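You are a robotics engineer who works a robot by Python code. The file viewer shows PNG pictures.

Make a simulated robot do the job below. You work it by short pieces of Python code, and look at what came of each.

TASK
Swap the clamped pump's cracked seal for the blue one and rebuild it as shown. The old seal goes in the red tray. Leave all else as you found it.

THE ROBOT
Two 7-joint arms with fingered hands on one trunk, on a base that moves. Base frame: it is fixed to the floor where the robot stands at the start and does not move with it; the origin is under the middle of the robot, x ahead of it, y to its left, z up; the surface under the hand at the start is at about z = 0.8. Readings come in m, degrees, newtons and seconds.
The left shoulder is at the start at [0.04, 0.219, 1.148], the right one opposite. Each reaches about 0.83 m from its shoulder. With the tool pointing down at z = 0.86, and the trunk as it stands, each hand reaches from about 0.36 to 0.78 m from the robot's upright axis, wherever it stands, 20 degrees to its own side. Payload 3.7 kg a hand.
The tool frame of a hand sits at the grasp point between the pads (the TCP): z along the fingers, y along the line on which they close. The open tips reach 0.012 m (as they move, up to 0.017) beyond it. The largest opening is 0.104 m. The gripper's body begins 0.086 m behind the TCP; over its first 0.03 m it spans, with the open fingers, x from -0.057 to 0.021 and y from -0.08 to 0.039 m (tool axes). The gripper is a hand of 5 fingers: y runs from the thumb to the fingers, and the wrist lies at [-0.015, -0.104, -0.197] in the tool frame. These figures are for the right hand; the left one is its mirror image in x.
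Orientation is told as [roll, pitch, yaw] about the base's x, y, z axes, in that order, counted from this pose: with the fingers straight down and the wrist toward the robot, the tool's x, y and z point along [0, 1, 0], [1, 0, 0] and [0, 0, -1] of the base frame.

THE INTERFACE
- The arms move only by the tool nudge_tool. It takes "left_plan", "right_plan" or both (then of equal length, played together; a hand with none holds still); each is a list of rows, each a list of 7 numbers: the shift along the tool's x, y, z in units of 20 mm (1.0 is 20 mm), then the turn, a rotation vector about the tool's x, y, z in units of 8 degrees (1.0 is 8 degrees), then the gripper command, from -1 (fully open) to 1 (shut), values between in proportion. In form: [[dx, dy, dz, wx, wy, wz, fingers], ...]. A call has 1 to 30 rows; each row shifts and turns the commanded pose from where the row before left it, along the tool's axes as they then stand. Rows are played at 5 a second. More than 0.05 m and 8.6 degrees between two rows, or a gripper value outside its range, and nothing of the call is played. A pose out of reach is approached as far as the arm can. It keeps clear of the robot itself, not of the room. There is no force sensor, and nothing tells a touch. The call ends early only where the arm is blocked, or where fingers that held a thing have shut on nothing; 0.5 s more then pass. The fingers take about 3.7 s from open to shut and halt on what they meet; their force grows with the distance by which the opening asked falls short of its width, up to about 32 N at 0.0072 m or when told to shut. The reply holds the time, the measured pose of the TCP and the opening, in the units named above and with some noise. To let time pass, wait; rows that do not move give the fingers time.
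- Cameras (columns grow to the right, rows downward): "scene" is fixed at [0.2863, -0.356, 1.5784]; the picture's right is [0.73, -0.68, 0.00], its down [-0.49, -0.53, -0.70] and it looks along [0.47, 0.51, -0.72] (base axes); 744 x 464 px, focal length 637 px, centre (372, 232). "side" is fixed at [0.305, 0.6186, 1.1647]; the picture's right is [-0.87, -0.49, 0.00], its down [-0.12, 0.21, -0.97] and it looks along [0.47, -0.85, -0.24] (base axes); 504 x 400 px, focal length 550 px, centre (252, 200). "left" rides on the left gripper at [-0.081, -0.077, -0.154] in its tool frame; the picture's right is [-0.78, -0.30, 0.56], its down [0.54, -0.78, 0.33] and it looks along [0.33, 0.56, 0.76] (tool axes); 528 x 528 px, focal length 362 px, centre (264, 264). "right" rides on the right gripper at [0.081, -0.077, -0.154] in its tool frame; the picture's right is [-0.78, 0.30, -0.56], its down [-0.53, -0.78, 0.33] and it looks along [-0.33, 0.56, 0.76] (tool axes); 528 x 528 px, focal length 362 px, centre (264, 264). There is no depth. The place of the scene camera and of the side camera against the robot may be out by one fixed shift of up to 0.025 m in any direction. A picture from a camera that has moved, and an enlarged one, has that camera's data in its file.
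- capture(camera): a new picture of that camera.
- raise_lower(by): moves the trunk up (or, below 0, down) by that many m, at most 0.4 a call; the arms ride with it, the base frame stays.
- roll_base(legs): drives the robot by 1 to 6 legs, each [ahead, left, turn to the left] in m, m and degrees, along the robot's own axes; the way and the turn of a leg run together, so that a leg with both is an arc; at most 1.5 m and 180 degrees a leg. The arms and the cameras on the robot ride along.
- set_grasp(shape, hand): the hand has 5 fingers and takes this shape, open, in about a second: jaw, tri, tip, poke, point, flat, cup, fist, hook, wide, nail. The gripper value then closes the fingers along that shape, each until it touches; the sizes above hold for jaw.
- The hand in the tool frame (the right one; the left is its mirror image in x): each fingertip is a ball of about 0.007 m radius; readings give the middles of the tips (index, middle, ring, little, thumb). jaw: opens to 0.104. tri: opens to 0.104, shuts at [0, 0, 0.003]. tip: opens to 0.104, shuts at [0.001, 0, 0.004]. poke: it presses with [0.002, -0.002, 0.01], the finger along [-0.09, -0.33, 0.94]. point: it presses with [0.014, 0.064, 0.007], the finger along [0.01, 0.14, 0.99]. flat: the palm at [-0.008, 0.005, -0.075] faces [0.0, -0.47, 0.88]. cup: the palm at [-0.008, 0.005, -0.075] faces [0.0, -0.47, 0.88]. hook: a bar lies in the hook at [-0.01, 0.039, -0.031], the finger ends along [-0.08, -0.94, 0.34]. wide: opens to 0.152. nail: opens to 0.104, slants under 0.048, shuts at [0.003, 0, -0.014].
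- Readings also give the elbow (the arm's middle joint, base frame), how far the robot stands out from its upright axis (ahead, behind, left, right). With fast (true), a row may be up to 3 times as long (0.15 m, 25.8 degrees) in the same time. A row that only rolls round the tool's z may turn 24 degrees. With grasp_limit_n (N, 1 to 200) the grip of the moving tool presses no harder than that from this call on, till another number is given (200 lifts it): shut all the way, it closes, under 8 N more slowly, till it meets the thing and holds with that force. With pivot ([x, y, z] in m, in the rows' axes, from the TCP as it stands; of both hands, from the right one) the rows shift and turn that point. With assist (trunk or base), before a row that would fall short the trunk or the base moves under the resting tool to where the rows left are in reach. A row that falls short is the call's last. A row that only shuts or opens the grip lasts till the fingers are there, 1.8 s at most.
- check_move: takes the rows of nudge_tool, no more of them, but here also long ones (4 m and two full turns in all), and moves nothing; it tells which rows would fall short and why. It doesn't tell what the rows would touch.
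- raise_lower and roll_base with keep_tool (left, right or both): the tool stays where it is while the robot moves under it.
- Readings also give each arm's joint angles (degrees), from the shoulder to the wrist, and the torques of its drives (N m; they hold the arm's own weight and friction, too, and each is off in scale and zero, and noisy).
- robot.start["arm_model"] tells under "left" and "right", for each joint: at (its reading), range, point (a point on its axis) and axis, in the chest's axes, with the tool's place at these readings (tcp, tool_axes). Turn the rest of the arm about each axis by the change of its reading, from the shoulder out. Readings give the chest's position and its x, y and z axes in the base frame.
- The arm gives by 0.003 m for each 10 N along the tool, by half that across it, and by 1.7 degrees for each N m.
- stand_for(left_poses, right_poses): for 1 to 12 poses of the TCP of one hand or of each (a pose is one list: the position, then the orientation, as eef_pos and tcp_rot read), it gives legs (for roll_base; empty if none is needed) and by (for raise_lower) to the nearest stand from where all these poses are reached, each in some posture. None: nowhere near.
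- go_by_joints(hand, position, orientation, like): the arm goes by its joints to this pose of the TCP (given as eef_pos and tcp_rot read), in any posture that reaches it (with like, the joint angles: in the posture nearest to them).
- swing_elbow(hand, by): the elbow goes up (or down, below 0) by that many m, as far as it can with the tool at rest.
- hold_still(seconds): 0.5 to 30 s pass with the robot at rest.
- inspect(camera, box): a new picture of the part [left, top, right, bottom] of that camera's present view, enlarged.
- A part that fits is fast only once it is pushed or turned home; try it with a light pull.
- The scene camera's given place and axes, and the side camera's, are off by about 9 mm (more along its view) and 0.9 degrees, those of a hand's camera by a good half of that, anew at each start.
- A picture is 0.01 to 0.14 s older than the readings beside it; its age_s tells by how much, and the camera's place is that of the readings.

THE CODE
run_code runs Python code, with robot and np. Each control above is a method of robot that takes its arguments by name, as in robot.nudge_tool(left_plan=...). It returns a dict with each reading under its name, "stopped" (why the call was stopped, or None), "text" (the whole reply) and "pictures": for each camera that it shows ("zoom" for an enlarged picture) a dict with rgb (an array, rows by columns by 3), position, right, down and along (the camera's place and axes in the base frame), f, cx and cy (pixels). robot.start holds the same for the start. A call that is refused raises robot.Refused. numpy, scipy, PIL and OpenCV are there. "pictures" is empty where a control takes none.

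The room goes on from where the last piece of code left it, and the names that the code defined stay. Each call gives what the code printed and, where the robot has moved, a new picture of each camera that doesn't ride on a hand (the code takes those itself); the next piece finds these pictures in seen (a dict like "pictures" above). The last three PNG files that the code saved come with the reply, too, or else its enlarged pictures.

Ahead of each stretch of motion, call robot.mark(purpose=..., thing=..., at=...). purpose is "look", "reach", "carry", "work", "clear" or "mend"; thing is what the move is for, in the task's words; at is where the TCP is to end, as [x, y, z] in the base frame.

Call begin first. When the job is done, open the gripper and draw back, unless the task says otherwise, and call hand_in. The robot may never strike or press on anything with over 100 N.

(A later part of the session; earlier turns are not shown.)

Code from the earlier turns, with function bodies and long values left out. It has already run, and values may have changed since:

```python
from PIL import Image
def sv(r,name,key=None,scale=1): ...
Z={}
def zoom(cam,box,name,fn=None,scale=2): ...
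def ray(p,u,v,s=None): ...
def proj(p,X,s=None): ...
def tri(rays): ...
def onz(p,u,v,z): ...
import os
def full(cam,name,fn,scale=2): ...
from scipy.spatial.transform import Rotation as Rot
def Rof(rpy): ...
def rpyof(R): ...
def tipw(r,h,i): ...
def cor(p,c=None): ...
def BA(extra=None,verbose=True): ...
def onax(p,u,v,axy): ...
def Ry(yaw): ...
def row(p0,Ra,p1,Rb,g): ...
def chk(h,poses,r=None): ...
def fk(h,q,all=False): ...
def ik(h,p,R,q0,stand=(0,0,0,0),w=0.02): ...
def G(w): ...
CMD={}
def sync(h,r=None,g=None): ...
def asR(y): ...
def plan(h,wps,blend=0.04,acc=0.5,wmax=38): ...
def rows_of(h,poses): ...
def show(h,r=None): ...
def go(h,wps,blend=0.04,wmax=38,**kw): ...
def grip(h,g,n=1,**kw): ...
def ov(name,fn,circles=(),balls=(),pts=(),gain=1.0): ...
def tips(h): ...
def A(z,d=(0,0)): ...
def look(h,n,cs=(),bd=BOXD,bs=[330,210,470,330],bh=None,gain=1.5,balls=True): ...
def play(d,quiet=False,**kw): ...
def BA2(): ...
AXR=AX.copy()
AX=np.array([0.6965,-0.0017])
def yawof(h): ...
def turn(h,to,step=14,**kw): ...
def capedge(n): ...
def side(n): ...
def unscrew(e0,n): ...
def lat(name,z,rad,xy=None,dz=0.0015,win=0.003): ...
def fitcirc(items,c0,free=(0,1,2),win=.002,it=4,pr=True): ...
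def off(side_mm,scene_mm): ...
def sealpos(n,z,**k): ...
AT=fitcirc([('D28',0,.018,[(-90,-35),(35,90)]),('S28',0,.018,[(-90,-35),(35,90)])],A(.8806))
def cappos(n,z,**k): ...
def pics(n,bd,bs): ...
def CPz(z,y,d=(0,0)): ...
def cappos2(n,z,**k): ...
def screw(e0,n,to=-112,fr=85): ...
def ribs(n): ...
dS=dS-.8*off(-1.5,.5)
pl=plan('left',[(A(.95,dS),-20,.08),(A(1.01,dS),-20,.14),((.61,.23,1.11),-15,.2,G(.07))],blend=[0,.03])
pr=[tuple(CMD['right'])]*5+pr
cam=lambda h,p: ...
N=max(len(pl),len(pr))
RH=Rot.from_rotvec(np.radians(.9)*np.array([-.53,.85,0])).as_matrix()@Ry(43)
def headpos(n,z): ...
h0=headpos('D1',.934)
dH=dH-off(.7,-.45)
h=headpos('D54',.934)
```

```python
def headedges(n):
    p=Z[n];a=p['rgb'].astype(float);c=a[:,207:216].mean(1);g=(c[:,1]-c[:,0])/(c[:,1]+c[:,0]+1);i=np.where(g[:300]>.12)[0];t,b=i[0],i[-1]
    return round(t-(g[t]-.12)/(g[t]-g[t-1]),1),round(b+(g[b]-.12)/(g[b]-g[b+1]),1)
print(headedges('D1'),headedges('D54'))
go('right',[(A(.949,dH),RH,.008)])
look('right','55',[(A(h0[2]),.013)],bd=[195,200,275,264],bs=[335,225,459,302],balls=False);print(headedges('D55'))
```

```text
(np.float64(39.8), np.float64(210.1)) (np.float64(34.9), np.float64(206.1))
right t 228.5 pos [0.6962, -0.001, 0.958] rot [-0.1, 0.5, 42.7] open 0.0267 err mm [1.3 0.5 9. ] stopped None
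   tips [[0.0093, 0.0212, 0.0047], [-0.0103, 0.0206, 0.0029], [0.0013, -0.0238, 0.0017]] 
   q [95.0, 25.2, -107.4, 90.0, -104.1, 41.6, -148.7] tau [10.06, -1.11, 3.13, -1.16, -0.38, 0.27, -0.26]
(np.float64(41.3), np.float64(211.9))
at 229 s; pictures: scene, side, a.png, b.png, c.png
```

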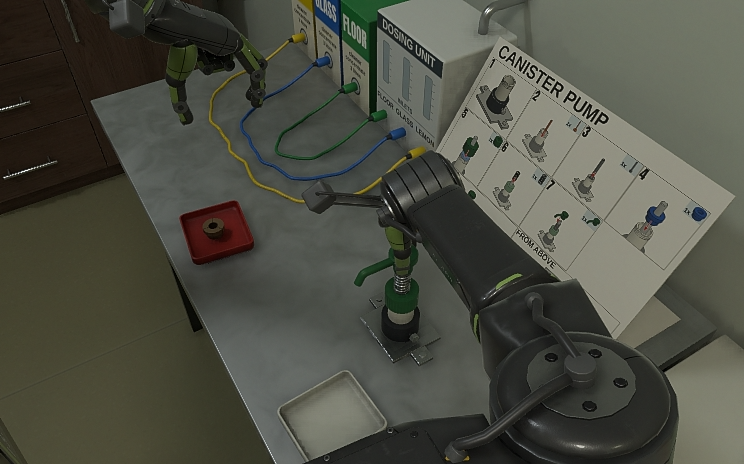

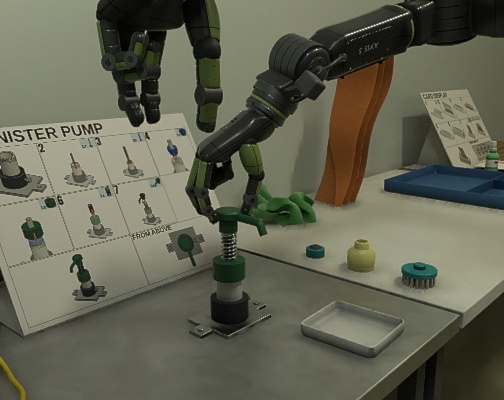

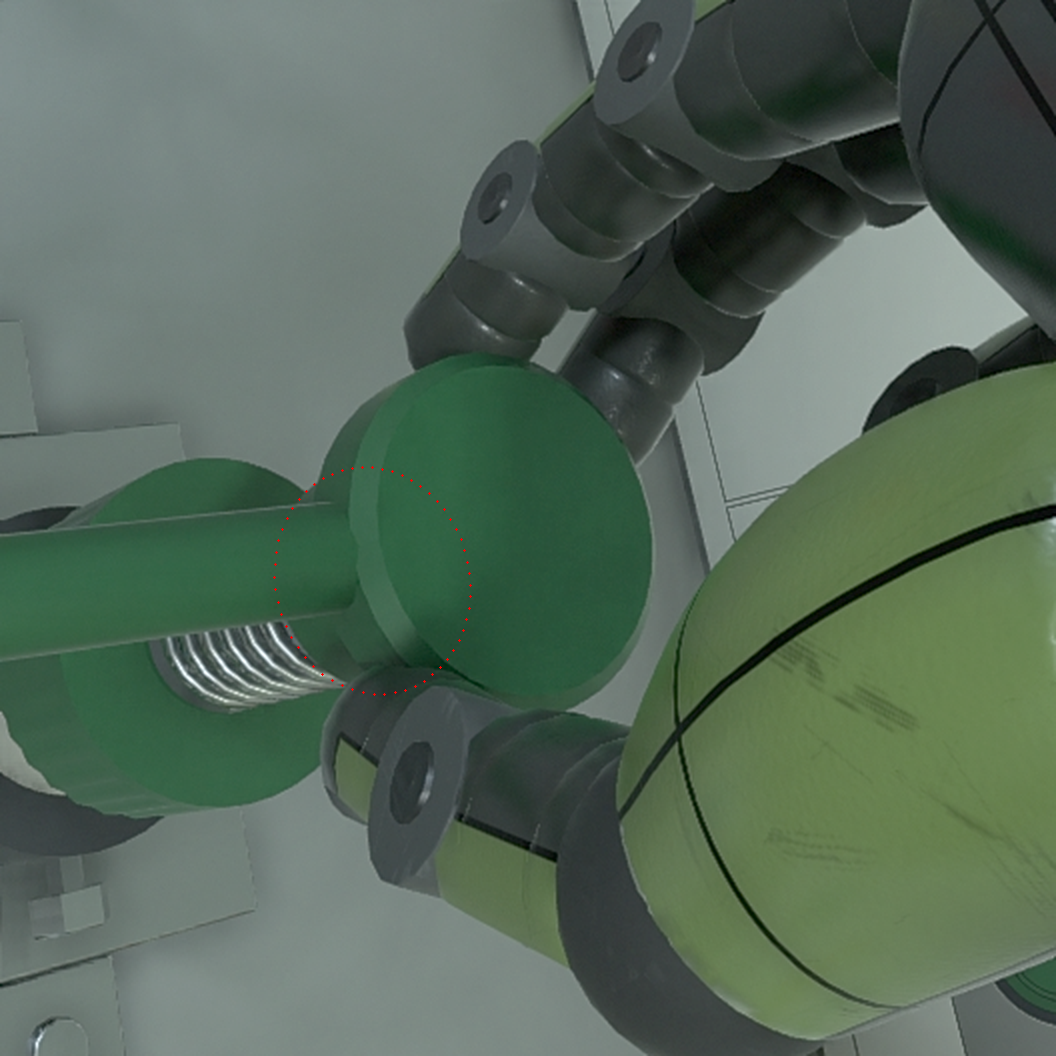

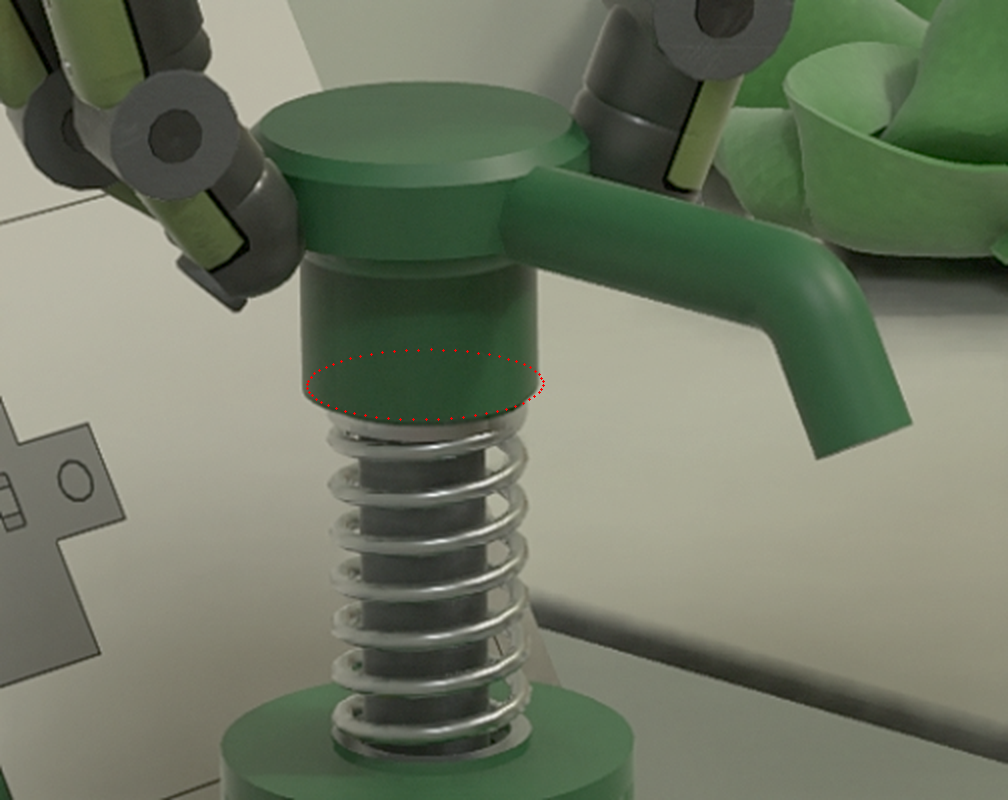

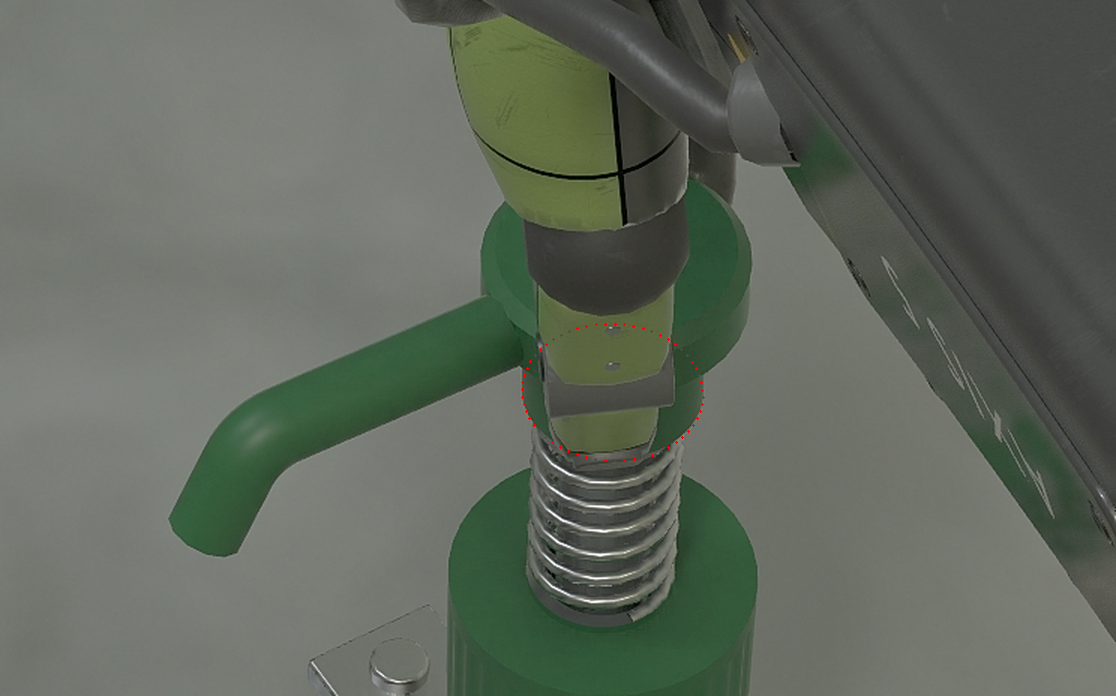

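```python
RH2=Rot.from_rotvec(np.radians(.6)*np.array([-.53,.85,0])).as_matrix()@Ry(44)
dH2=dH+[.0006,.0002]
go('right',[(A(.979,dH2),RH2,.025)])
zoom('side',[180,175,290,275],'D56','b.png');ov('D56','b.png',[(A(.9505),.007)],gain=1.5)
```

```text
right t 230.2 pos [0.6961, -0.0014, 0.9809] rot [-0.1, 0.7, 43.7] open 0.0263 err mm [ 0.6 -0.1  1.9] stopped None
   tips [[0.0093, 0.0212, 0.0047], [-0.0103, 0.0206, 0.0029], [0.0013, -0.0238, 0.0017]] 
   q [97.2, 26.1, -106.0, 91.0, -100.6, 43.7, -151.5] tau [18.15, 0.19, 8.79, -1.07, -0.28, -0.73, -0.09]
at 230 s; pictures: scene, side, b.png
```

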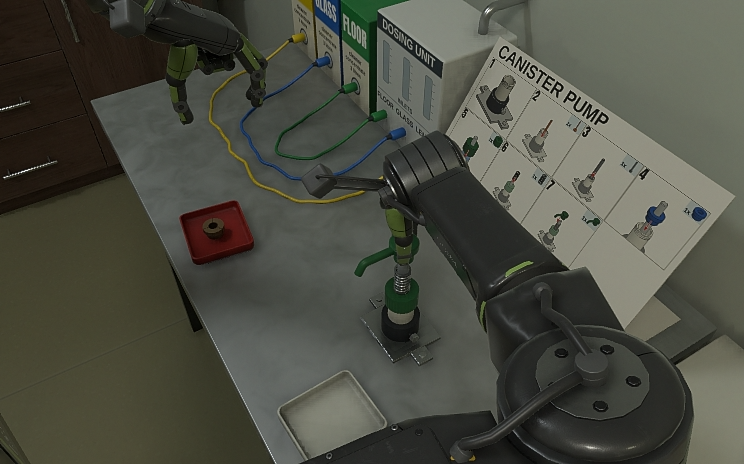

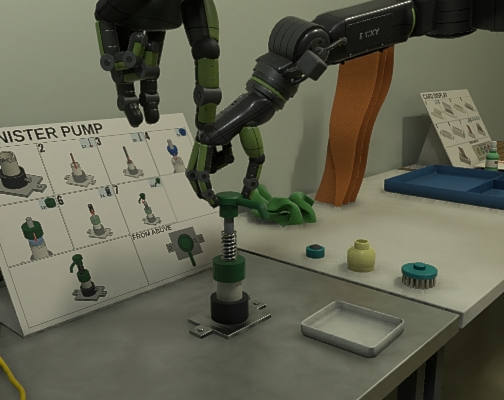

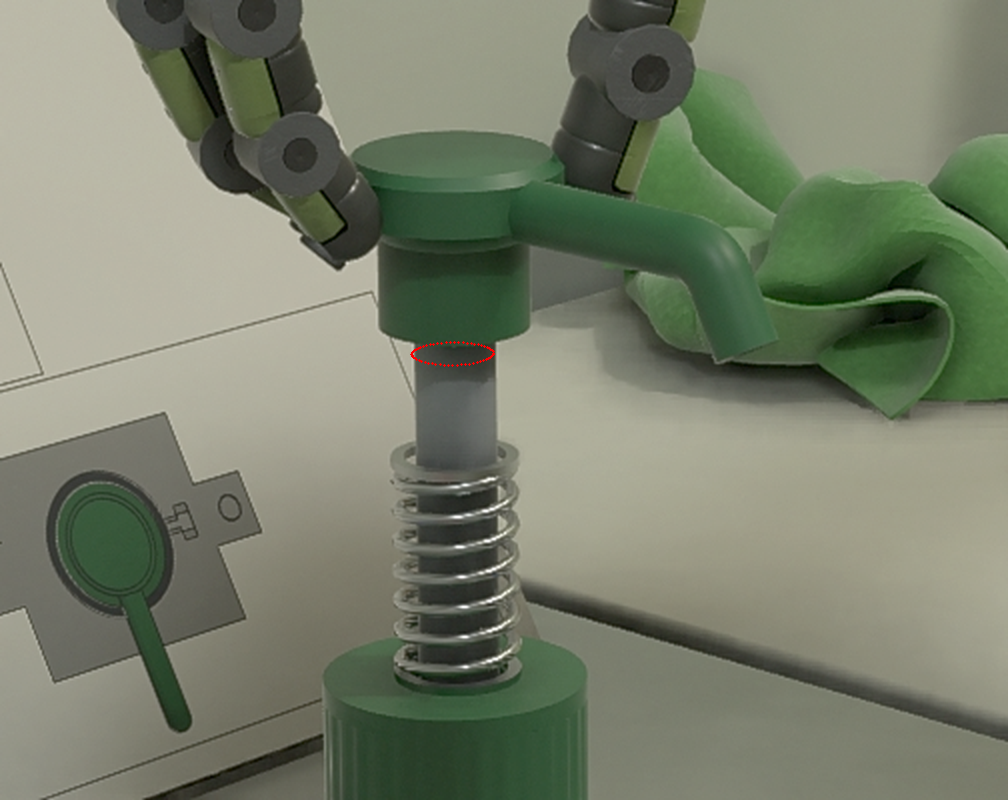

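```python
go('right',[(A(.960,dH2),RH2,.03),(A(.955,dH2),RH2,.012)],blend=0)
zoom('side',[195,200,275,264],'D57','z.png');os.remove('z.png');print(headedges('D57'))
END=[.62,-.22,1.09]
robot.mark(purpose='clear',thing='pump head',at=END)
grip('right',G(.056),1,quiet=True)
go('right',[(A(1.025,dH2),40,.1,G(.065)),(END,10,.2,G(.1))],blend=.025)
zoom('side',[195,200,275,264],'D58','z.png');os.remove('z.png');print(headedges('D58'),headedges('D1'))
zoom('side',[170,195,300,345],'D59','a.png');print(capedge('D59'))
zoom('scene',[340,230,460,370],'S59','b.png',1.5)
zoom('scene',[160,180,280,275],'S60','c.png',1.2);None
```

```text
right t 231.7 pos [0.6967, 0.0, 0.9582] rot [-0.1, 0.6, 43.7] open 0.0262 err mm [1.2 1.3 3.2] stopped None
   tips [[0.0093, 0.0212, 0.0047], [-0.0103, 0.0206, 0.0029], [-0.0014, -0.023, 0.002]] 
   q [94.8, 25.6, -106.9, 90.3, -103.5, 41.7, -150.3] tau [14.42, -0.49, 6.3, -0.73, -0.34, -0.33, -0.02]
(np.float64(41.1), np.float64(212.0))
right t 236.6 pos [0.6183, -0.2213, 1.0913] rot [-0.1, 0.0, 10.0] open 0.0954 err mm [-1.7 -1.3  1.3] stopped None
   tips [[0.0089, 0.0568, 0.0037], [-0.0082, 0.0573, 0.0042], [0.0002, -0.0578, 0.0019]] 
   q [117.9, 63.6, -107.5, 121.1, -104.1, 65.5, -128.0] tau [10.87, -4.68, 8.23, -1.71, -0.79, -0.54, 0.04]
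(np.float64(40.8), np.float64(212.1)) (np.float64(39.8), np.float64(210.1))
0.8666
at 237 s; pictures: scene, side, a.png, b.png, c.png
```

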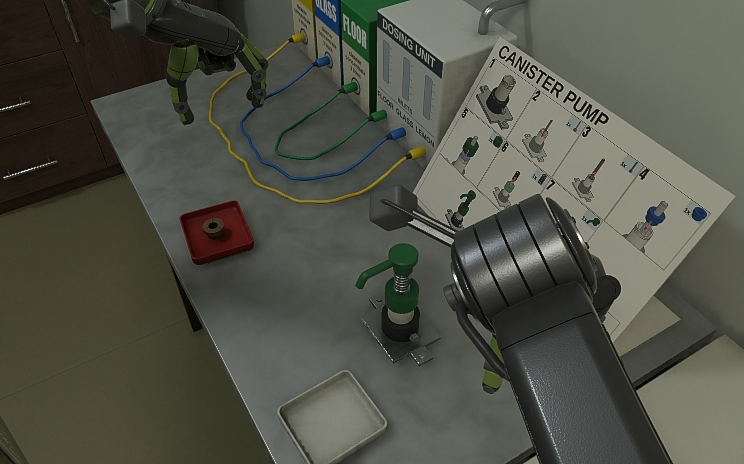

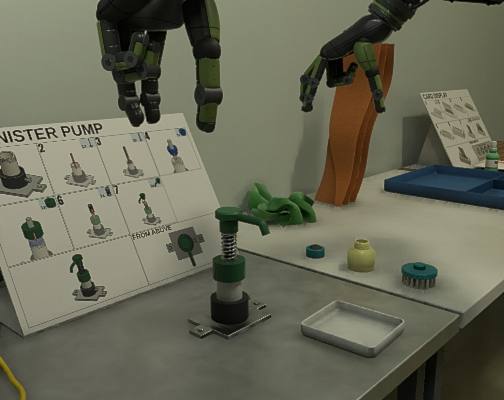

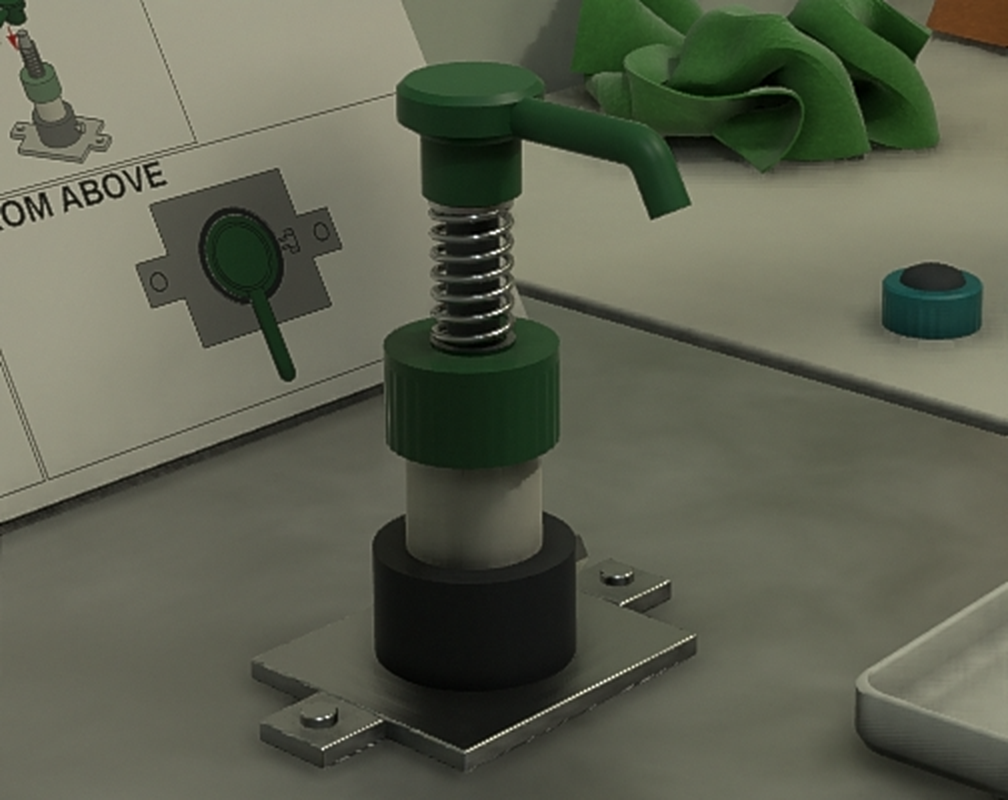

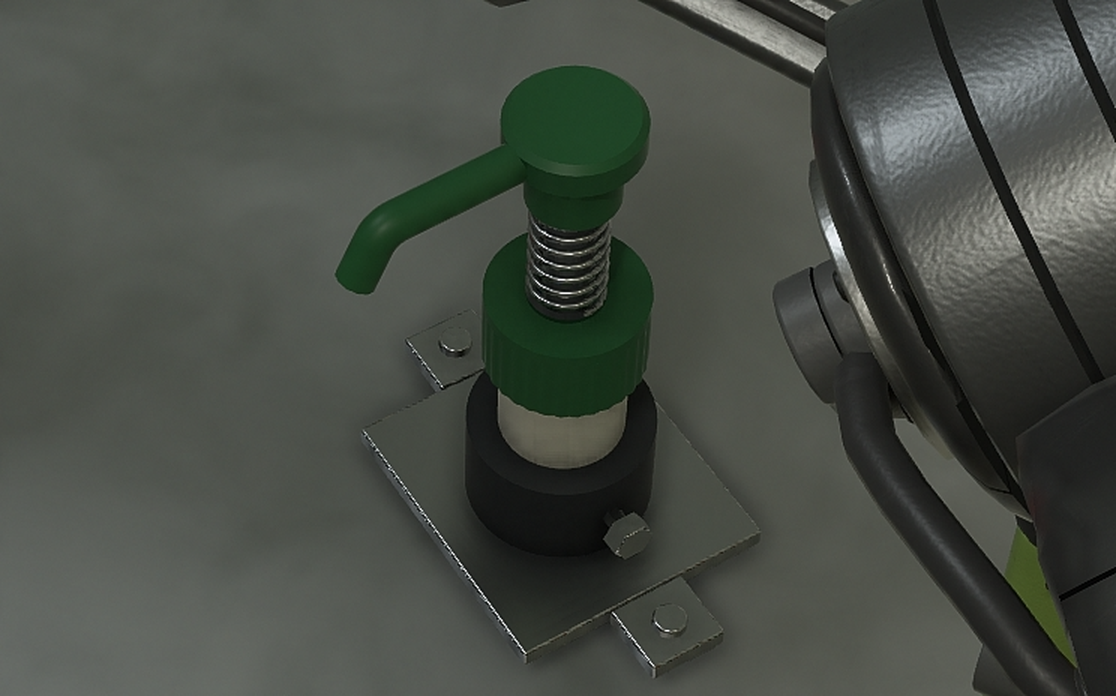

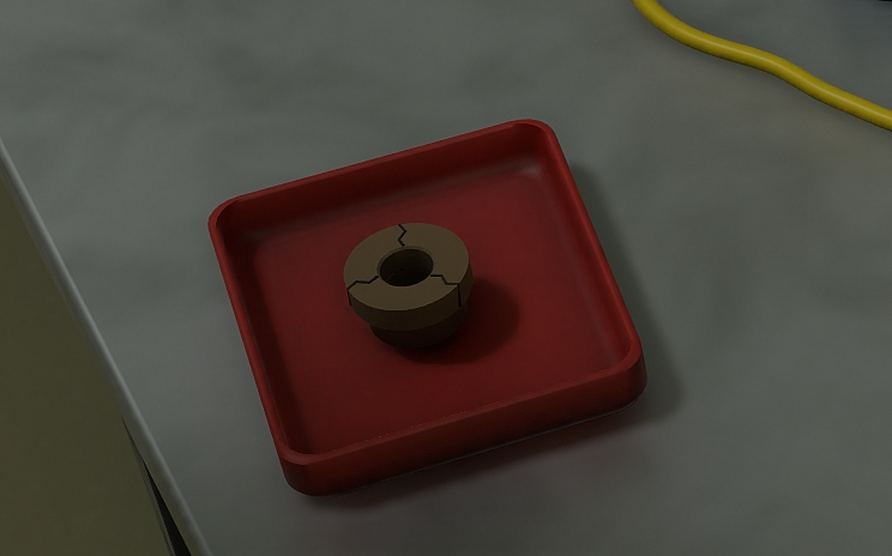

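```python
ribs('r2')
zoom('side',[190,245,270,309],'D61','z.png');os.remove('z.png')
print(capedge('D61'),capedge('D2'))
for n in('D2','D61'): fitcirc([(n,0,.023,[(-90,-40),(40,90)]),(n,-.0258,.0228,[(100,260)])],[AT[0],AT[1],.8922],free=(2,),win=.001)
Image.fromarray(np.hstack([Z['D2']['rgb'][40:280,120:245],Z['D61']['rgb'][40:280,245:370]])).resize((1000,960),Image.LANCZOS).save('a.png')
```

```text
rib phase deg -1.87 amp 75.1
0.8665 0.8665
centre [ 0.6963 -0.0012  0.8925] n 52 med res mm 0.08
centre [ 0.6963 -0.0012  0.8924] n 52 med res mm 0.107
at 237 s; pictures: a.png
```

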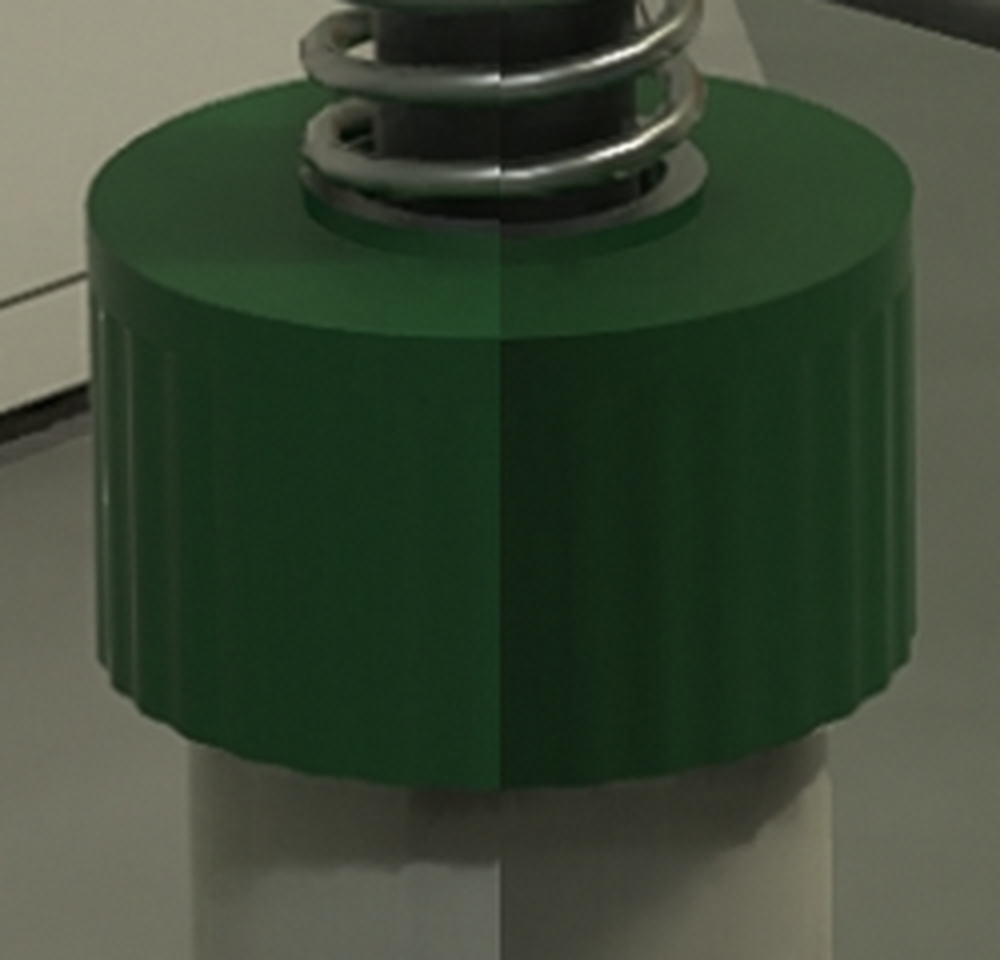

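Request:
hand_in()

```text
Handed in.
```

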